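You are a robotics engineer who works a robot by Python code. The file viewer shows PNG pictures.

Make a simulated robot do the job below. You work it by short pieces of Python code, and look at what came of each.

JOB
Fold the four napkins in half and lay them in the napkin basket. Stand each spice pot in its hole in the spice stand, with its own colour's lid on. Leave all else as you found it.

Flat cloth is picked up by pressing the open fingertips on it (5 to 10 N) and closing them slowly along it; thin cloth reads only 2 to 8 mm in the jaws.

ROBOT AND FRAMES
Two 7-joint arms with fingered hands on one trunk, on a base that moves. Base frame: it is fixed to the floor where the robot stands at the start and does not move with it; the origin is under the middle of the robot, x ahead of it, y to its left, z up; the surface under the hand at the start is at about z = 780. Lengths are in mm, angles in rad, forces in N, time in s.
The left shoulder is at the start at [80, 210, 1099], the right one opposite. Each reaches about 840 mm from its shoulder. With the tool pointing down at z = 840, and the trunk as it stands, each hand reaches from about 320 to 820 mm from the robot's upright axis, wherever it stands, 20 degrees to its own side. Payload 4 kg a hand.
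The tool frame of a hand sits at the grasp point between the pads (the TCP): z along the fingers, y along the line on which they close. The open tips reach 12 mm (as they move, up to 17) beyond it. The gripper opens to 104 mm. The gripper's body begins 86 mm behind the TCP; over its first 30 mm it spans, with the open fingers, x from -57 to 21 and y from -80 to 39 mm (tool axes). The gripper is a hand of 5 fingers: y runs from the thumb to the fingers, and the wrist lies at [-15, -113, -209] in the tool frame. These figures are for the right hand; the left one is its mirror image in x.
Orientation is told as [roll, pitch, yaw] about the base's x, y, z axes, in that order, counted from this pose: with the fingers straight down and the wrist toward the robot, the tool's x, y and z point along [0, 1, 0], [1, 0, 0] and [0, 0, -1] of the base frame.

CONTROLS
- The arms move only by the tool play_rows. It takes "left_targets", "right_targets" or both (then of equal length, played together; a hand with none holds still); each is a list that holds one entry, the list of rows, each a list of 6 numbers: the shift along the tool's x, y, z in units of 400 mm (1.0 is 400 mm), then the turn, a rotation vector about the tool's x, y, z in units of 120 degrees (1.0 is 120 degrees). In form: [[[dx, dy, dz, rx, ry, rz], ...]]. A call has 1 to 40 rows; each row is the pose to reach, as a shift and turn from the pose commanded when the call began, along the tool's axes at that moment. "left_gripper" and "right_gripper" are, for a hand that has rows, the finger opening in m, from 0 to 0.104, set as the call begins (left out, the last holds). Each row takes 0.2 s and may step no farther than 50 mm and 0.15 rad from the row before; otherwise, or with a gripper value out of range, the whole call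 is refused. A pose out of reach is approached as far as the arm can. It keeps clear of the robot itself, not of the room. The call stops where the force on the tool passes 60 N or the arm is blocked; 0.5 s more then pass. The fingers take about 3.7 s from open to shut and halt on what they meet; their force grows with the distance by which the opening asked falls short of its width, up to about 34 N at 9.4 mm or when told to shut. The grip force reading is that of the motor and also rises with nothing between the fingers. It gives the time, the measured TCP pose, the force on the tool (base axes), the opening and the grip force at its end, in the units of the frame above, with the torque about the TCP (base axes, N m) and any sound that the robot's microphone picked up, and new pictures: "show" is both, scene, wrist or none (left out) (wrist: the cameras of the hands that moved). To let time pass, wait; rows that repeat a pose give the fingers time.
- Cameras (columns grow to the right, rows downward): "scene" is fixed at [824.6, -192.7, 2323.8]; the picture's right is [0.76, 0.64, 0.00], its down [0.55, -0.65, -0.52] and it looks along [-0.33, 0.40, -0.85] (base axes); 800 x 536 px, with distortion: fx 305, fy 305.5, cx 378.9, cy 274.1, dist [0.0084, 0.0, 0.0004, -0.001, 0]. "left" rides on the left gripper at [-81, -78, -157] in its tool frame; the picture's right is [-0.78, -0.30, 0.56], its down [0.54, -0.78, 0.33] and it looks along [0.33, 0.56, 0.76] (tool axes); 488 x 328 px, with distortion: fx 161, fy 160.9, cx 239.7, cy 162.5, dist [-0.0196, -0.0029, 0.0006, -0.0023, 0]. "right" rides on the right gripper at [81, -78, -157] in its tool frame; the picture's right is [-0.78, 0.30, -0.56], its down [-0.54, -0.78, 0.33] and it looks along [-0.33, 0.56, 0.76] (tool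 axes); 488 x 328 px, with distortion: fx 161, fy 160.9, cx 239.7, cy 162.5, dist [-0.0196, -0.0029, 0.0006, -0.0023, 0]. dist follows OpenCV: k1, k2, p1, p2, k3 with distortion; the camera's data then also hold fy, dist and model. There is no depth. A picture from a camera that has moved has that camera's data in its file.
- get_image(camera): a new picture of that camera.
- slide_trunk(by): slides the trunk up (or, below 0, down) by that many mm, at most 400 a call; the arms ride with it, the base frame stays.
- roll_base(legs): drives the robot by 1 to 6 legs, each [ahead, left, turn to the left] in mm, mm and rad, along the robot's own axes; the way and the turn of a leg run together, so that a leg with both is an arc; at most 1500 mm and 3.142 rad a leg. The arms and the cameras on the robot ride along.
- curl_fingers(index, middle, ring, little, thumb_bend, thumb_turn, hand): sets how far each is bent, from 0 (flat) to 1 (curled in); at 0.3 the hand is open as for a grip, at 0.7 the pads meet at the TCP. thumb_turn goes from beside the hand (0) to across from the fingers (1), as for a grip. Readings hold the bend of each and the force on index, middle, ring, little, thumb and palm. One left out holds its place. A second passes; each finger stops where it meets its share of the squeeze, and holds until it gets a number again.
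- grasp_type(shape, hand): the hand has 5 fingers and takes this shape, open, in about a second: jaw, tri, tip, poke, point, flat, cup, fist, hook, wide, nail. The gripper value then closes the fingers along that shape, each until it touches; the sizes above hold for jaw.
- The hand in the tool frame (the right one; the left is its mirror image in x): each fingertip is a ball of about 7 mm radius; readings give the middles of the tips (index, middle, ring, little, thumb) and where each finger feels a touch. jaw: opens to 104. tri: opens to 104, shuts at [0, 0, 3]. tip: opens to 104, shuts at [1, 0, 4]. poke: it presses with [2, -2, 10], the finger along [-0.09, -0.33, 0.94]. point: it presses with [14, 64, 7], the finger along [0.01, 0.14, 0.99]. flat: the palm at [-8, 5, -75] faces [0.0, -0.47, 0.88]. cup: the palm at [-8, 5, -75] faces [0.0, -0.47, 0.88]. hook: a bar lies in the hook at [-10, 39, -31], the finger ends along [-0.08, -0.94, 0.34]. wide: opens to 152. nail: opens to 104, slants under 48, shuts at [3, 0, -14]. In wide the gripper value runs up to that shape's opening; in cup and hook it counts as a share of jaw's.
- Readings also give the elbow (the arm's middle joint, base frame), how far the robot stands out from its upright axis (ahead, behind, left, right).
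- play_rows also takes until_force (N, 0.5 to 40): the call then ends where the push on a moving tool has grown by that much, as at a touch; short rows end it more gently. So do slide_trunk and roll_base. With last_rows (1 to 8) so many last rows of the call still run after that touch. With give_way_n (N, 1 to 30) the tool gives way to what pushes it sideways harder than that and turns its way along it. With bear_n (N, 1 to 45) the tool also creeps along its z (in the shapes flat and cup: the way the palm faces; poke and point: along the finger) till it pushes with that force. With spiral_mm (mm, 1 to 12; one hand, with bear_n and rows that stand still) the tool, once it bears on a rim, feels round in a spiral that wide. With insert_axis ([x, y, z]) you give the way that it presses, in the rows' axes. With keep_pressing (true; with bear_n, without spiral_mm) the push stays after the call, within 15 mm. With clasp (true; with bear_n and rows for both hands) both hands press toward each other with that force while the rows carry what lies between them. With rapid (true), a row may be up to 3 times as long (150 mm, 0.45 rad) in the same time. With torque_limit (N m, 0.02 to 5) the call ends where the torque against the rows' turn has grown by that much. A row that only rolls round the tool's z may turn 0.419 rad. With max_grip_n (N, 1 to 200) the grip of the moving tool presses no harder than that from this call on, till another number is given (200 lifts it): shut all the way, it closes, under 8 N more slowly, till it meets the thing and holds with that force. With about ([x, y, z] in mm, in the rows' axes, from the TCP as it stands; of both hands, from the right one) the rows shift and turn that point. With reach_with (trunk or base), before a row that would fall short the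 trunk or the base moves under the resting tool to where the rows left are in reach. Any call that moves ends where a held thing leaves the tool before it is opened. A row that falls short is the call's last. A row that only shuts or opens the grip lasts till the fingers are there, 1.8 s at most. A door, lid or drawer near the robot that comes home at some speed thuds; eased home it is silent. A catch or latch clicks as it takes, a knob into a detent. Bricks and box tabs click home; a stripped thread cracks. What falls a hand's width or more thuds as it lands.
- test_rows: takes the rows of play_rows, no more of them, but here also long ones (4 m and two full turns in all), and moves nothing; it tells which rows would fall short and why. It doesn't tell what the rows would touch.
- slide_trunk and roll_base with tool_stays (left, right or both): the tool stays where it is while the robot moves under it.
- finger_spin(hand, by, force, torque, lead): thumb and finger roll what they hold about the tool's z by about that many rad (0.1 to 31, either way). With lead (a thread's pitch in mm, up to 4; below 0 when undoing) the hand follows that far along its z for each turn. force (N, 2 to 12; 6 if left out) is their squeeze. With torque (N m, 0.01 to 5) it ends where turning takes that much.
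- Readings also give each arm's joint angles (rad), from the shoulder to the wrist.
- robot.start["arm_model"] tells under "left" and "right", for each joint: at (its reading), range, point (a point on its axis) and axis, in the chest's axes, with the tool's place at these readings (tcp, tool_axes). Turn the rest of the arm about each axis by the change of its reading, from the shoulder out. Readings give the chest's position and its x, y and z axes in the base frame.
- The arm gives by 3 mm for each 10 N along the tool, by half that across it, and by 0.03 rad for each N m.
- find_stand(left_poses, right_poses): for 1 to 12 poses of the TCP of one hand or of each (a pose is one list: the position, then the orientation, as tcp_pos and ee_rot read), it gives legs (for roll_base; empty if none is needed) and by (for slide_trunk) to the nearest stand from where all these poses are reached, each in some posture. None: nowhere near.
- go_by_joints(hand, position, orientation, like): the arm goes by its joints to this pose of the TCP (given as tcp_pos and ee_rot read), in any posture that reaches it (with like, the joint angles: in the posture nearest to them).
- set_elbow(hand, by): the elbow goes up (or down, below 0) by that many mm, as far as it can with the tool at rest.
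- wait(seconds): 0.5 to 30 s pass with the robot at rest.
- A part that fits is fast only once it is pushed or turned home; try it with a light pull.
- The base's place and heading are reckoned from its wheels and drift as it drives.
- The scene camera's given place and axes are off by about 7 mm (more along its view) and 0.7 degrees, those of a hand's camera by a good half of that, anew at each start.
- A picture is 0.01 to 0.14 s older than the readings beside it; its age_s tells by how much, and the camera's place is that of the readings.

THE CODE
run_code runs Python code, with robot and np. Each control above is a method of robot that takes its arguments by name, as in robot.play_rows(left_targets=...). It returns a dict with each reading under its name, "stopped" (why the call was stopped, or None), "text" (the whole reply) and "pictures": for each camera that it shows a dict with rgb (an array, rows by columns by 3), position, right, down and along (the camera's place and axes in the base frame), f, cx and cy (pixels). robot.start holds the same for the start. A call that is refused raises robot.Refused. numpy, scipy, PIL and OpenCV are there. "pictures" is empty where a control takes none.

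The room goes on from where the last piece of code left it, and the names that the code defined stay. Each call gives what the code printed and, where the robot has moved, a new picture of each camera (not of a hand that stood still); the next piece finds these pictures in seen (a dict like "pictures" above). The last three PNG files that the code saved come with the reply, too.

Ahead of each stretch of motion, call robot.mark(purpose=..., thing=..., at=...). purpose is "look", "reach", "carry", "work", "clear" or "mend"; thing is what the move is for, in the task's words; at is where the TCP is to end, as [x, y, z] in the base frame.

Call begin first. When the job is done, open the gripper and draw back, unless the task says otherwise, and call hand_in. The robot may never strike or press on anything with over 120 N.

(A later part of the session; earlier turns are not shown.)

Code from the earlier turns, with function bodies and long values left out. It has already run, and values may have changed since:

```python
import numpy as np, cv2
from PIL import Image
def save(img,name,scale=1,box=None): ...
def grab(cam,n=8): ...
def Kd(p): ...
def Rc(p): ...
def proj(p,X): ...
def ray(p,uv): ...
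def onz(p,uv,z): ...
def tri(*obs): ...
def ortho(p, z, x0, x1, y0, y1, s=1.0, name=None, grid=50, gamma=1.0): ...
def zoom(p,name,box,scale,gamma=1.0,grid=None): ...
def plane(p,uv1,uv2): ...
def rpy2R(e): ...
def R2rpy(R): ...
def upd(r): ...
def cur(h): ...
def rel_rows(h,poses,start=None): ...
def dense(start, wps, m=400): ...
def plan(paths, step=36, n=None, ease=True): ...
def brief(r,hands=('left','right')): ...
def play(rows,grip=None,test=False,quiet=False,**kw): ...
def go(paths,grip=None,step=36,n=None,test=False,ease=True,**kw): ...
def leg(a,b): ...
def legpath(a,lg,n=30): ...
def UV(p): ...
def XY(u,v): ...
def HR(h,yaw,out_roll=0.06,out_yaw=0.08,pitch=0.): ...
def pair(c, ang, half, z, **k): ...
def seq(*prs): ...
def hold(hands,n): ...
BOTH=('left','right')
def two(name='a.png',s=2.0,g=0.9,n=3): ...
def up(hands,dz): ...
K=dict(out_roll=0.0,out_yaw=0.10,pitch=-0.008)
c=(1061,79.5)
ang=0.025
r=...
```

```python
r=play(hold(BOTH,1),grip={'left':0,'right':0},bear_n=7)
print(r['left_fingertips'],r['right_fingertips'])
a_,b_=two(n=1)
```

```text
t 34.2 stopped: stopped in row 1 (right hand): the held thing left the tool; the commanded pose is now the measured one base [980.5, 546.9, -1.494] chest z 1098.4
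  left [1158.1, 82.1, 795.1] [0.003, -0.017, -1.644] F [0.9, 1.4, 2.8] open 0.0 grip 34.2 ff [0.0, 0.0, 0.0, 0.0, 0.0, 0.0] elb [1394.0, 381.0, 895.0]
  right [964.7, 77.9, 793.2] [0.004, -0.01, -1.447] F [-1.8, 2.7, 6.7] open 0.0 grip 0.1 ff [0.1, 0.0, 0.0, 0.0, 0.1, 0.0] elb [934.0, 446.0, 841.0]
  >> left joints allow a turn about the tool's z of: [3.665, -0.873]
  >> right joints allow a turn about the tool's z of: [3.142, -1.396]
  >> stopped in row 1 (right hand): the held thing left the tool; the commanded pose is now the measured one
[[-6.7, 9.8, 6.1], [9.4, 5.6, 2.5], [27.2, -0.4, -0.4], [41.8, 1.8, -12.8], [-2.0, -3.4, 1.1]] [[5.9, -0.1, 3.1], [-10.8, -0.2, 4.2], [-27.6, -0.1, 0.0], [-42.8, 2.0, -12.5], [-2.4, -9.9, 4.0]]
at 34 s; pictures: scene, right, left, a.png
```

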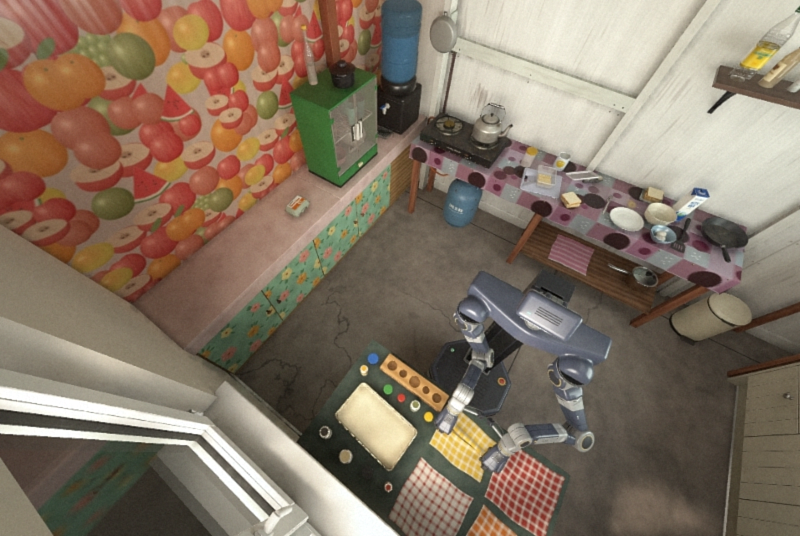

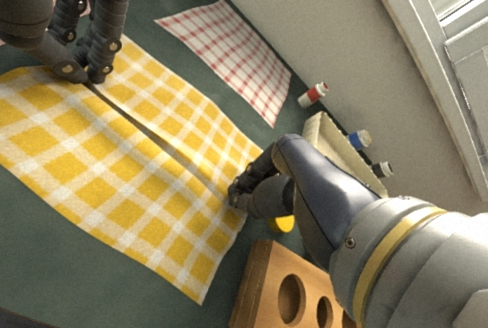

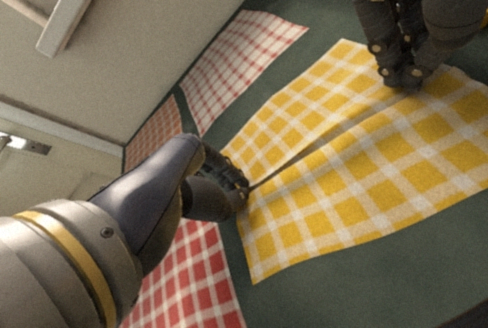

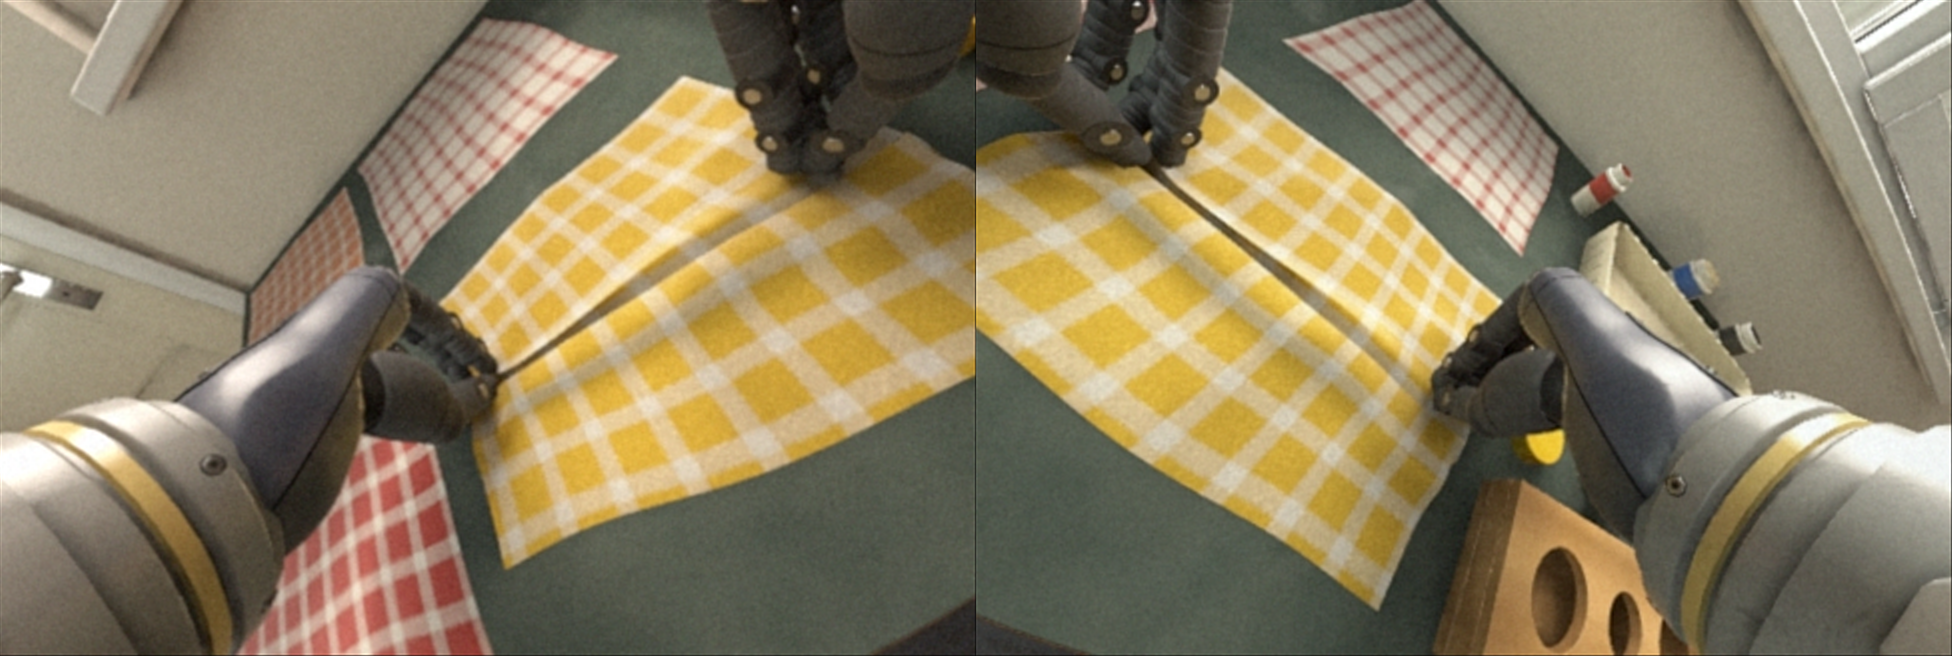

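```python
a_=grab('left',5);b_=grab('right',5)
A=ortho(b_,781,850,1300,-120,260,2,'t1.png',gamma=0.8)
B=ortho(a_,781,850,1300,-120,260,2,'t2.png',gamma=0.8)
def side(names,out):
    ims=[Image.open(n) if isinstance(n,str) else n for n in names]
    I=Image.new('RGB',(sum(i.width for i in ims),max(i.height for i in ims)));x=0
    for i in ims: I.paste(i,(x,0));x+=i.width
    I.save(out)
side(['t1.png','t2.png'],'a.png')
side([zoom(a_,None,(330,20,488,140),5.5,0.6),zoom(b_,None,(0,20,158,140),5.5,0.6)],'b.png')
side([zoom(a_,None,(170,130,310,250),6,0.6),zoom(b_,None,(170,130,310,250),6,0.6)],'c.png')
r=robot.get_image(camera='right'); print(r['text'])
```

```text
taken
at 34 s; pictures: a.png, b.png, c.png
```

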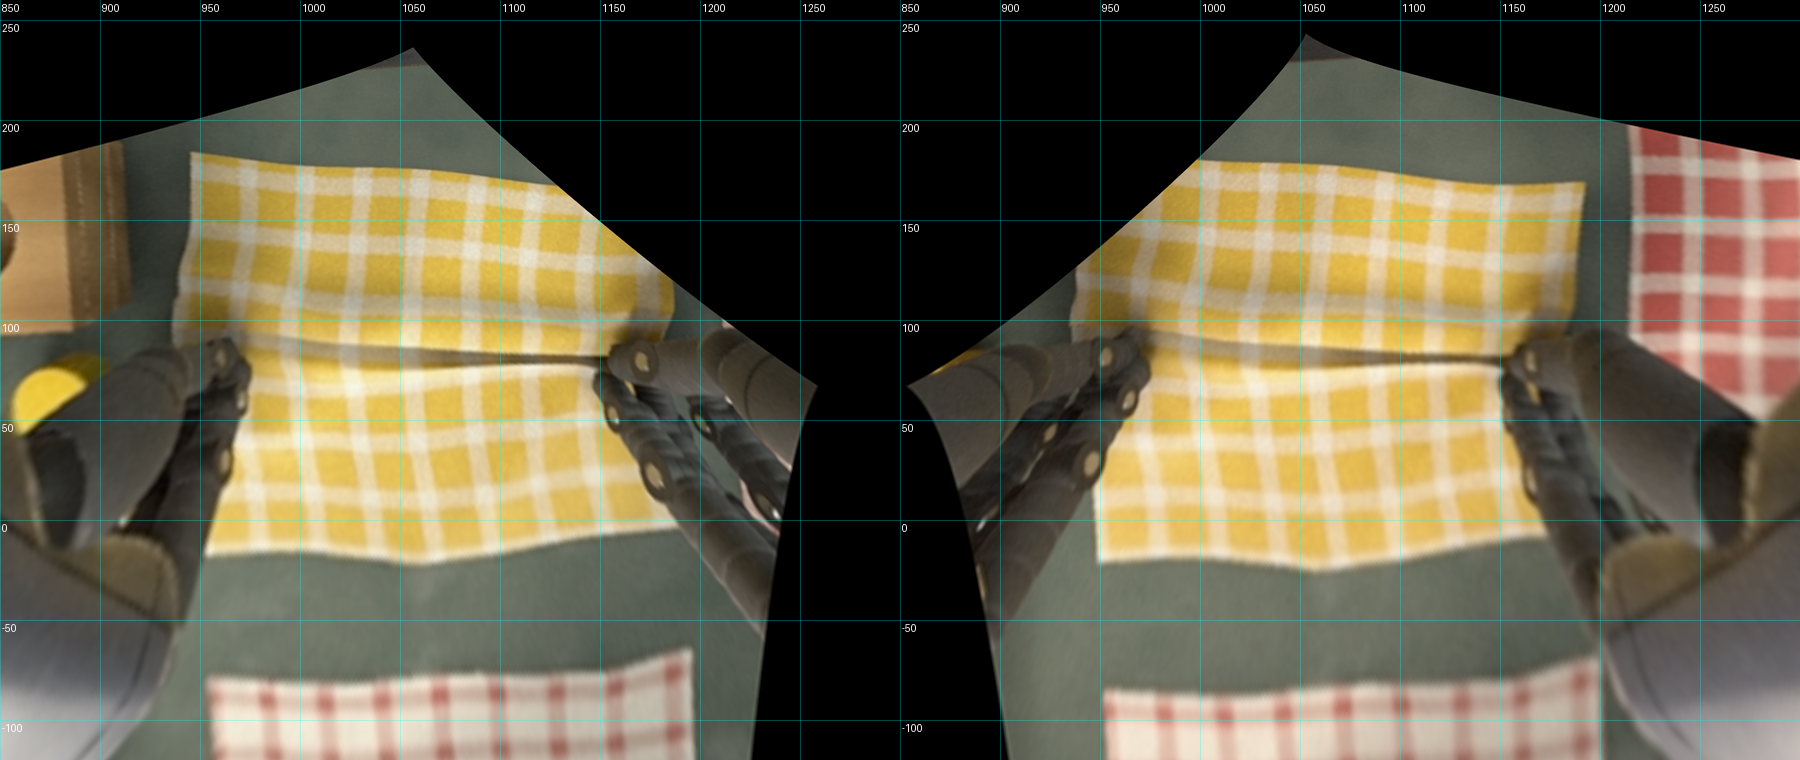

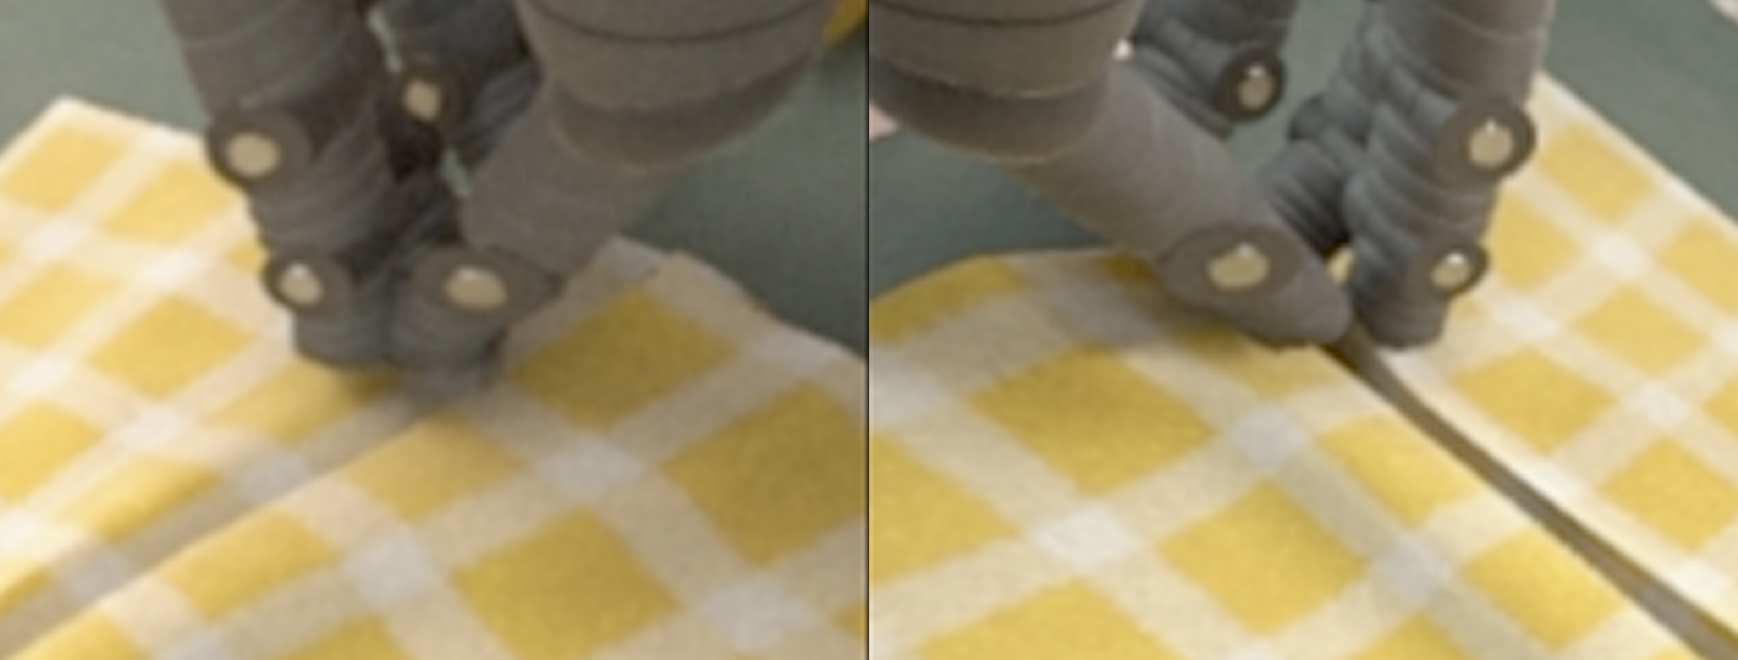

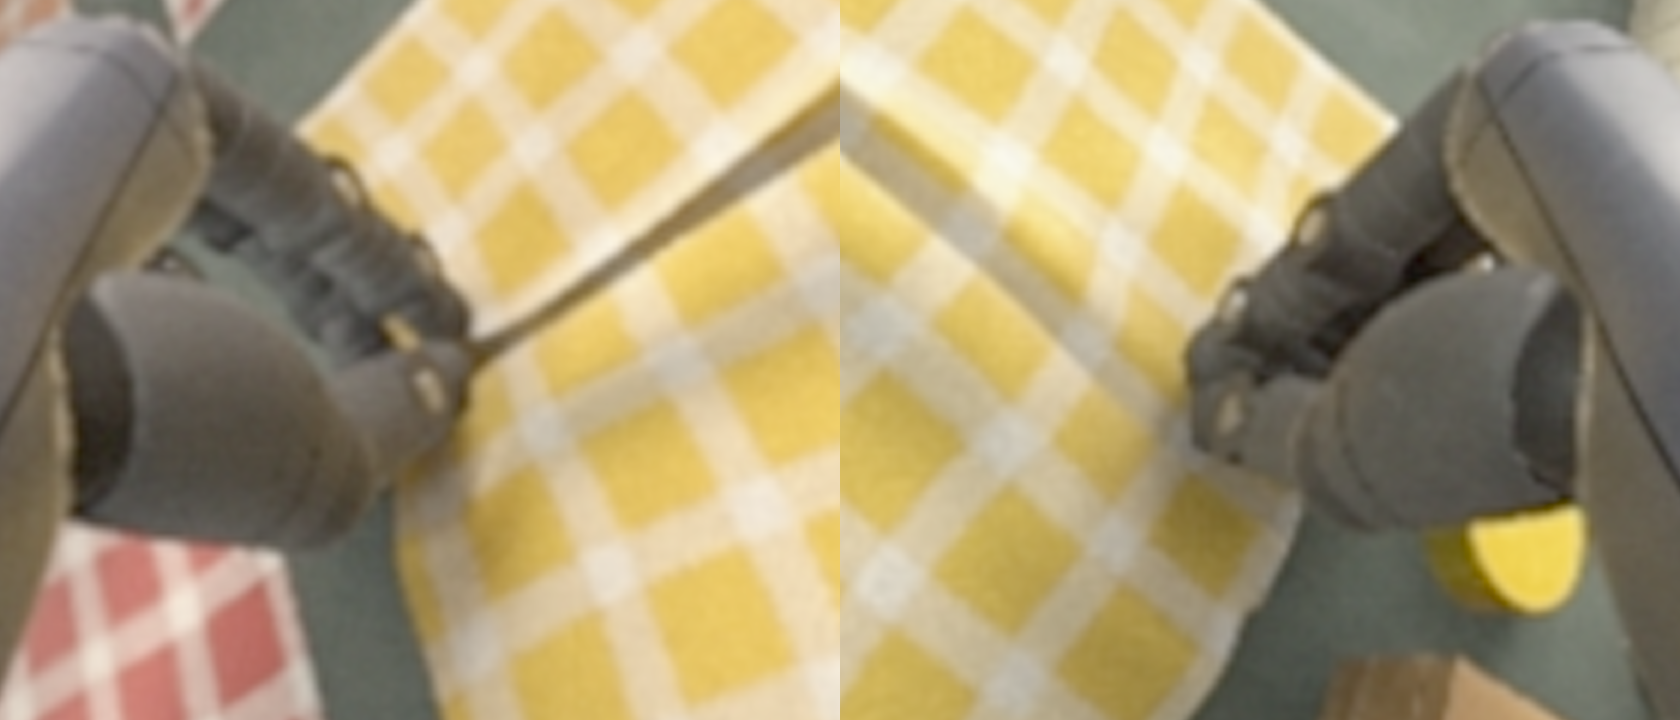

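```python
robot.mark(purpose='work',thing='lift the yellow napkin by its middle line',at=[1157.,82.,812.])
r=go(up(BOTH,18),n=4)
print(r['left_fingertips'],r['right_fingertips'])
a_,b_=two(n=1)
side([zoom(a_,None,(300,20,488,170),5,0.6),zoom(b_,None,(0,20,188,170),5,0.6)],'b.png')
```

```text
t 35.6 stopped: None base [980.5, 546.9, -1.494] chest z 1098.4
  left [1157.8, 81.6, 812.3] [0.004, -0.014, -1.644] F [1.1, 1.6, -1.2] open 0.0 grip 33.6 ff [0.0, 0.0, 0.0, 0.0, 0.0, 0.0] elb [1395.0, 371.0, 902.0]
  right [964.3, 76.9, 808.1] [0.004, -0.009, -1.447] F [-0.6, 1.3, -1.1] open 0.0 grip 13.2 ff [0.0, 0.0, 0.1, 0.0, 0.0, 0.0] elb [943.0, 439.0, 847.0]
  >> left joints allow a turn about the tool's z of: [3.665, -0.873]
  >> right joints allow a turn about the tool's z of: [3.142, -1.396]
[[-6.7, 9.8, 6.1], [9.4, 5.6, 2.5], [27.2, -0.4, -0.4], [41.8, 1.8, -12.8], [-2.0, -3.4, 1.1]] [[8.0, 1.5, 4.4], [-11.9, 4.3, 4.4], [-28.4, 2.8, 0.4], [-43.4, 3.8, -12.4], [-2.0, -2.4, 2.2]]
at 36 s; pictures: scene, right, left, a.png, b.png
```

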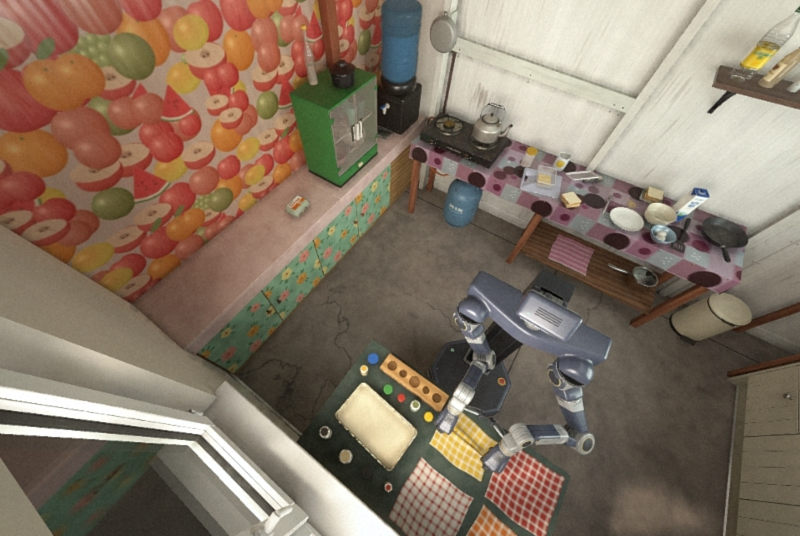

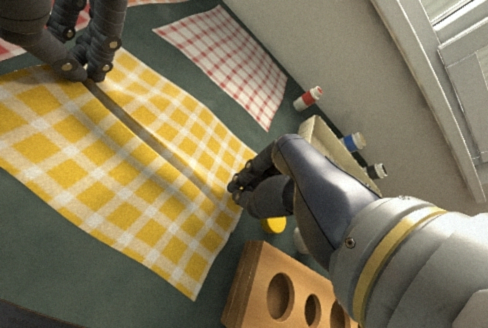

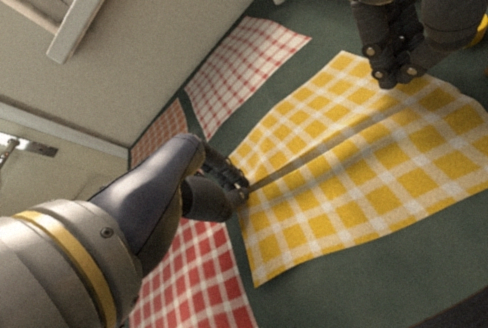

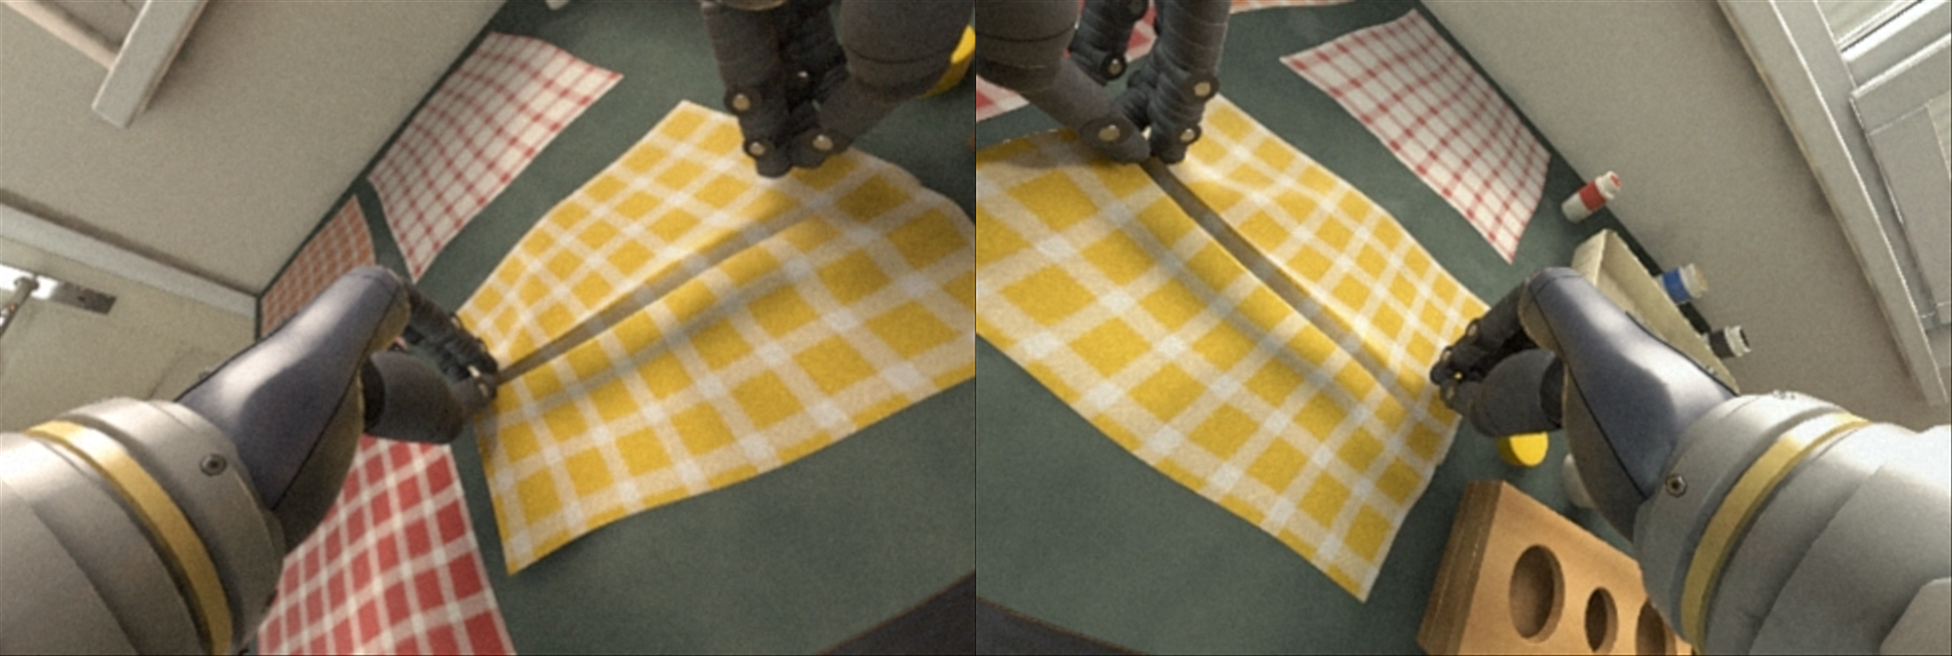

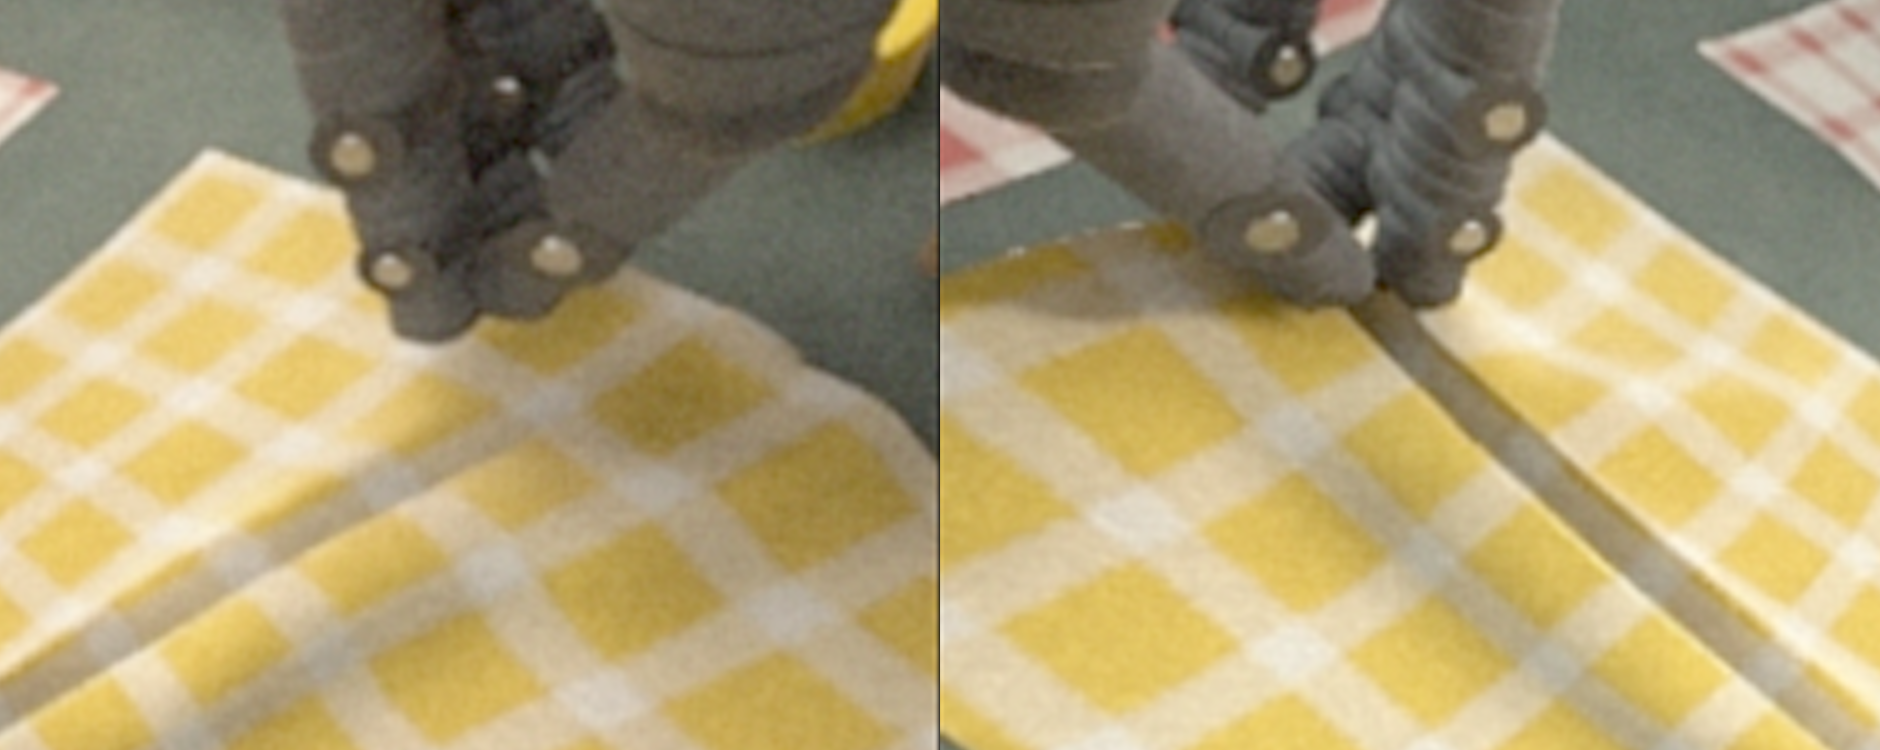

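```python
robot.mark(purpose='mend',thing='spread the pleat in the yellow napkin',at=[1157.,82.,794.])
K=dict(out_roll=0.0,out_yaw=0.10,pitch=-0.02)
pl=(np.array([1157.5,82,798.]),HR('left',0.025-np.pi/2,**K)); pr=(np.array([966,83,799.]),HR('right',0.025-np.pi/2,**K))
rows=plan({'left':[pl],'right':[pr]},n=4)
rows={h:[cur(h)]*3+rows[h] for h in BOTH}
r=play(rows,grip={'right':34})
r=play(hold(BOTH,6),bear_n=6)
print(r['left_fingertips'],r['right_fingertips'])
r=play(hold(BOTH,6),grip={'left':80,'right':76},bear_n=6)
print(r['left_fingertips'],r['right_fingertips'])
a_=grab('left',1);b_=grab('right',1)
def orth2(a_,b_,z,x0,x1,y0,y1,s,out='a.png',g=0.8,grid=50):
    ortho(b_,z,x0,x1,y0,y1,s,'/tmp/t1.png',gamma=g,grid=grid);ortho(a_,z,x0,x1,y0,y1,s,'/tmp/t2.png',gamma=g,grid=grid); side(['/tmp/t1.png','/tmp/t2.png'],out)
orth2(a_,b_,781,850,1300,-120,260,2)
```

```text
t 38.5 stopped: None base [980.5, 546.9, -1.494] chest z 1098.4
  left [1158.0, 81.8, 797.9] [0.004, -0.016, -1.644] F [0.8, 1.9, 1.5] open 0.0 grip 34.3 ff [0.1, 0.1, 0.0, 0.0, 0.1, 0.1] elb [1393.0, 380.0, 895.0]
  right [966.2, 83.4, 799.0] [-0.002, -0.021, -1.447] F [-1.7, 0.6, 0.2] open 33.5 grip 0.0 ff [0.1, 0.1, 0.0, 0.0, 0.0, 0.0] elb [931.0, 450.0, 839.0]
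  >> left joints allow a turn about the tool's z of: [3.665, -0.873]
  >> right joints allow a turn about the tool's z of: [3.142, -1.396]
t 40.2 stopped: None base [980.5, 546.9, -1.494] chest z 1098.5
  left [1157.8, 81.6, 794.5] [-0.005, -0.024, -1.644] F [0.2, 1.9, 5.7] open 0.0 grip 34.2 ff [0.0, 0.0, 0.0, 0.0, 0.1, 0.0] elb [1392.0, 384.0, 892.0]
  right [966.4, 83.5, 792.7] [0.0, -0.017, -1.447] F [-1.1, 2.9, 5.1] open 37.7 grip 0.0 ff [0.0, 0.0, 0.0, 0.1, 0.1, 0.0] elb [927.0, 451.0, 837.0]
  >> left_mean force: [0.62, 1.76, 3.61]
  >> right_mean force: [-1.67, 1.82, 3.8]
  >> left joints allow a turn about the tool's z of: [3.665, -0.873]
  >> right joints allow a turn about the tool's z of: [3.142, -1.396]
[[-6.7, 9.8, 6.1], [9.7, 5.5, 2.6], [27.2, -0.4, -0.4], [41.8, 1.8, -12.8], [-2.0, -3.4, 1.1]] [[6.1, 24.3, 3.4], [-9.9, 24.2, 4.4], [-26.7, 24.7, 0.6], [-42.8, 26.4, -11.8], [0.0, -24.9, 2.1]]
t 42.9 stopped: None base [980.5, 546.9, -1.494] chest z 1098.5
  left [1157.5, 82.3, 792.0] [0.002, -0.017, -1.644] F [0.3, 2.4, 3.3] open 70.4 grip 1.0 ff [0.1, 0.0, 0.0, 0.0, 0.0, 0.0] elb [1391.0, 383.0, 892.0]
  right [966.9, 84.8, 792.5] [0.0, -0.012, -1.447] F [-0.1, 2.8, 7.3] open 76.9 grip 0.1 ff [0.1, 0.1, 0.0, 0.0, 0.0, 0.0] elb [928.0, 451.0, 837.0]
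  >> left_mean force: [0.75, 2.3, 5.03]
  >> right_mean force: [-0.08, 3.26, 6.81]
  >> left joints allow a turn about the tool's z of: [3.665, -0.873]
  >> right joints allow a turn about the tool's z of: [3.142, -1.396]
[[-6.6, 41.2, 4.1], [10.4, 41.8, 4.4], [26.8, 37.2, -0.3], [41.6, 35.4, -9.7], [-0.7, -46.0, 3.5]] [[5.5, 44.9, 3.9], [-11.3, 44.9, 4.0], [-27.8, 45.6, 0.5], [-42.9, 46.5, -14.4], [0.8, -48.7, 3.1]]
at 43 s; pictures: scene, right, left, t1.png, t2.png, a.png
```

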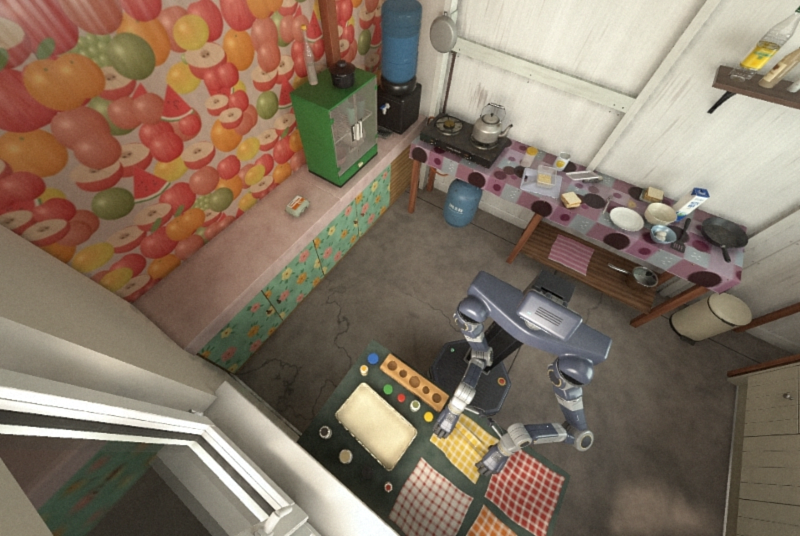

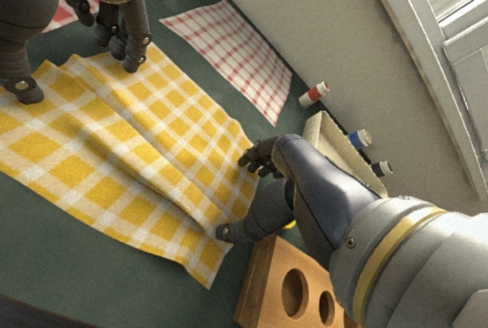

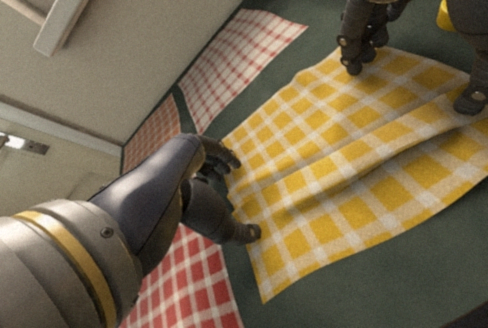

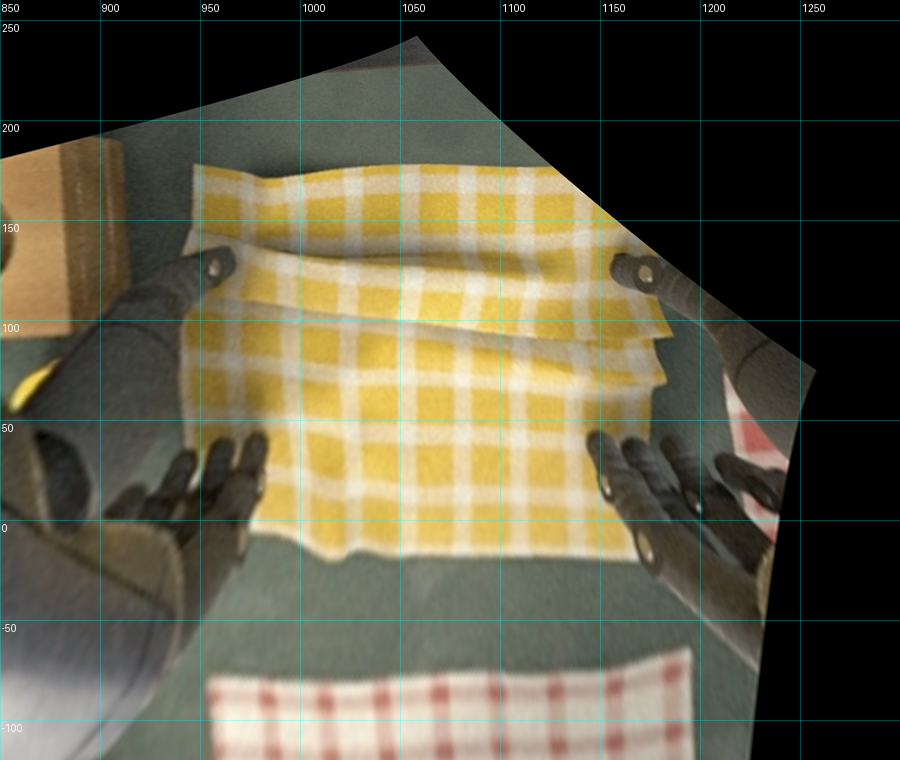

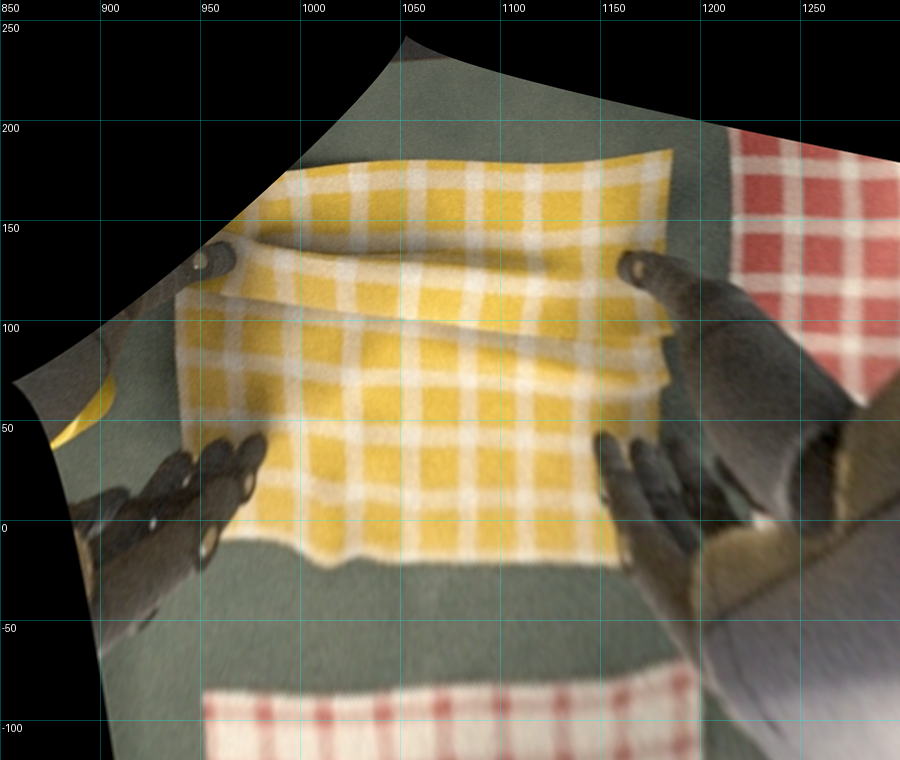

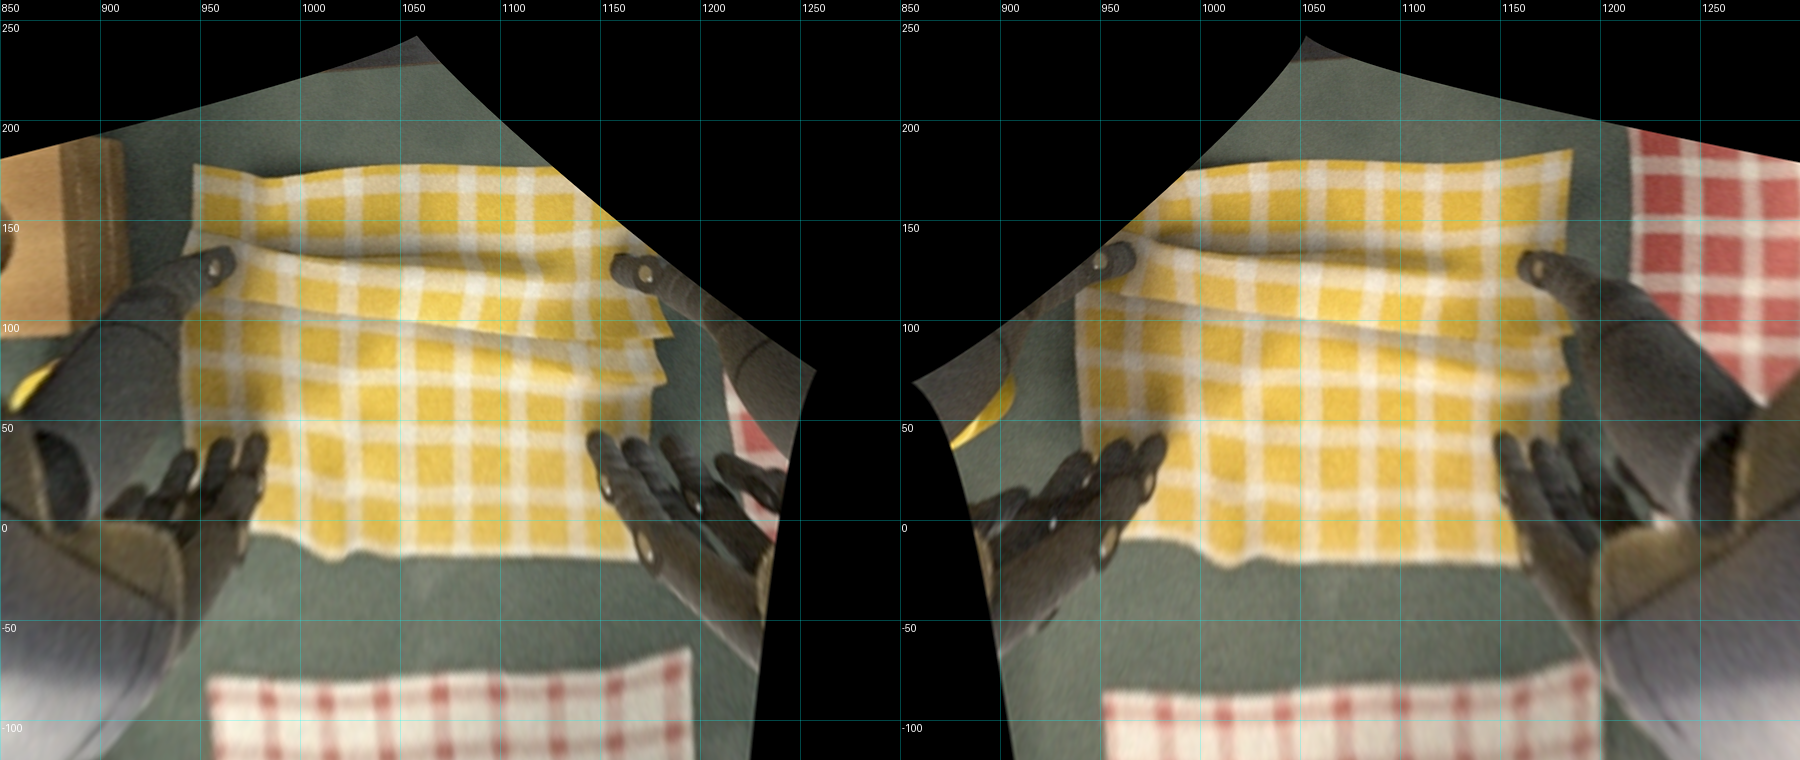

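```python
robot.mark(purpose='reach',thing='far corners of the yellow napkin',at=[1157.,7.,794.])
K=dict(out_roll=0.0,out_yaw=0.08,pitch=-0.025)
yw=-np.pi/2-0.03
tl=np.array([1157,7,797.]);tr=np.array([967,19,797.])
RL=HR('left',yw,**K);RR=HR('right',yw,**K)
r=go(up(BOTH,22),n=3,quiet=True)
r=go({'left':[(tl+[0,10,18],RL),(tl,RL)],'right':[(tr+[0,10,18],RR),(tr,RR)]},n=9,grip={'left':36,'right':36})
r=play(hold(BOTH,8),bear_n=7)
print(r['left_fingertips'],r['right_fingertips'])
a_=grab('left',1);b_=grab('right',1)
orth2(a_,b_,781,850,1300,-120,260,2)
import os
for f_ in ['t1.png','t2.png']:
    if os.path.exists(f_): os.remove(f_)
```

```text
t 46.1 stopped: None base [980.5, 546.9, -1.494] chest z 1098.7
  left [1156.9, 7.6, 796.2] [-0.003, -0.024, -1.686] F [-0.1, -0.4, 0.5] open 34.9 grip 0.1 ff [0.0, 0.0, 0.0, 0.0, 0.0, 0.0] elb [1382.0, 334.0, 914.0]
  right [967.3, 19.6, 796.7] [0.004, -0.023, -1.522] F [-0.4, 0.6, -0.7] open 36.5 grip 0.1 ff [0.0, 0.0, 0.1, 0.0, 0.1, 0.1] elb [958.0, 404.0, 862.0]
  >> left joints allow a turn about the tool's z of: [3.142, -2.618]
  >> right joints allow a turn about the tool's z of: [2.793, -1.745]
t 48.0 stopped: None base [980.5, 546.9, -1.494] chest z 1098.7
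  left [1157.3, 7.3, 793.0] [-0.004, -0.021, -1.684] F [-0.2, 1.5, 7.1] open 36.3 grip 0.0 ff [0.0, 0.0, 0.1, 0.0, 0.2, 0.1] elb [1381.0, 335.0, 913.0]
  right [967.0, 19.1, 793.1] [0.005, -0.021, -1.522] F [-1.4, 1.5, 6.2] open 36.4 grip 0.0 ff [0.0, 0.0, 0.0, 0.1, 0.3, 0.1] elb [957.0, 403.0, 861.0]
  >> left_mean force: [-0.05, 0.85, 5.59]
  >> right_mean force: [-0.89, 1.89, 5.64]
  >> left joints allow a turn about the tool's z of: [3.142, -2.618]
  >> right joints allow a turn about the tool's z of: [2.793, -1.745]
[[-6.4, 24.8, 4.2], [11.1, 24.2, 4.1], [26.8, 26.1, 0.2], [42.2, 27.6, -12.5], [-0.3, -26.4, 3.3]] [[5.4, 23.5, 4.1], [-11.1, 25.4, 3.8], [-27.2, 24.9, 0.8], [-42.6, 27.8, -11.8], [0.0, -26.0, 3.4]]
at 48 s; pictures: scene, right, left, t1.png, t2.png, a.png
```

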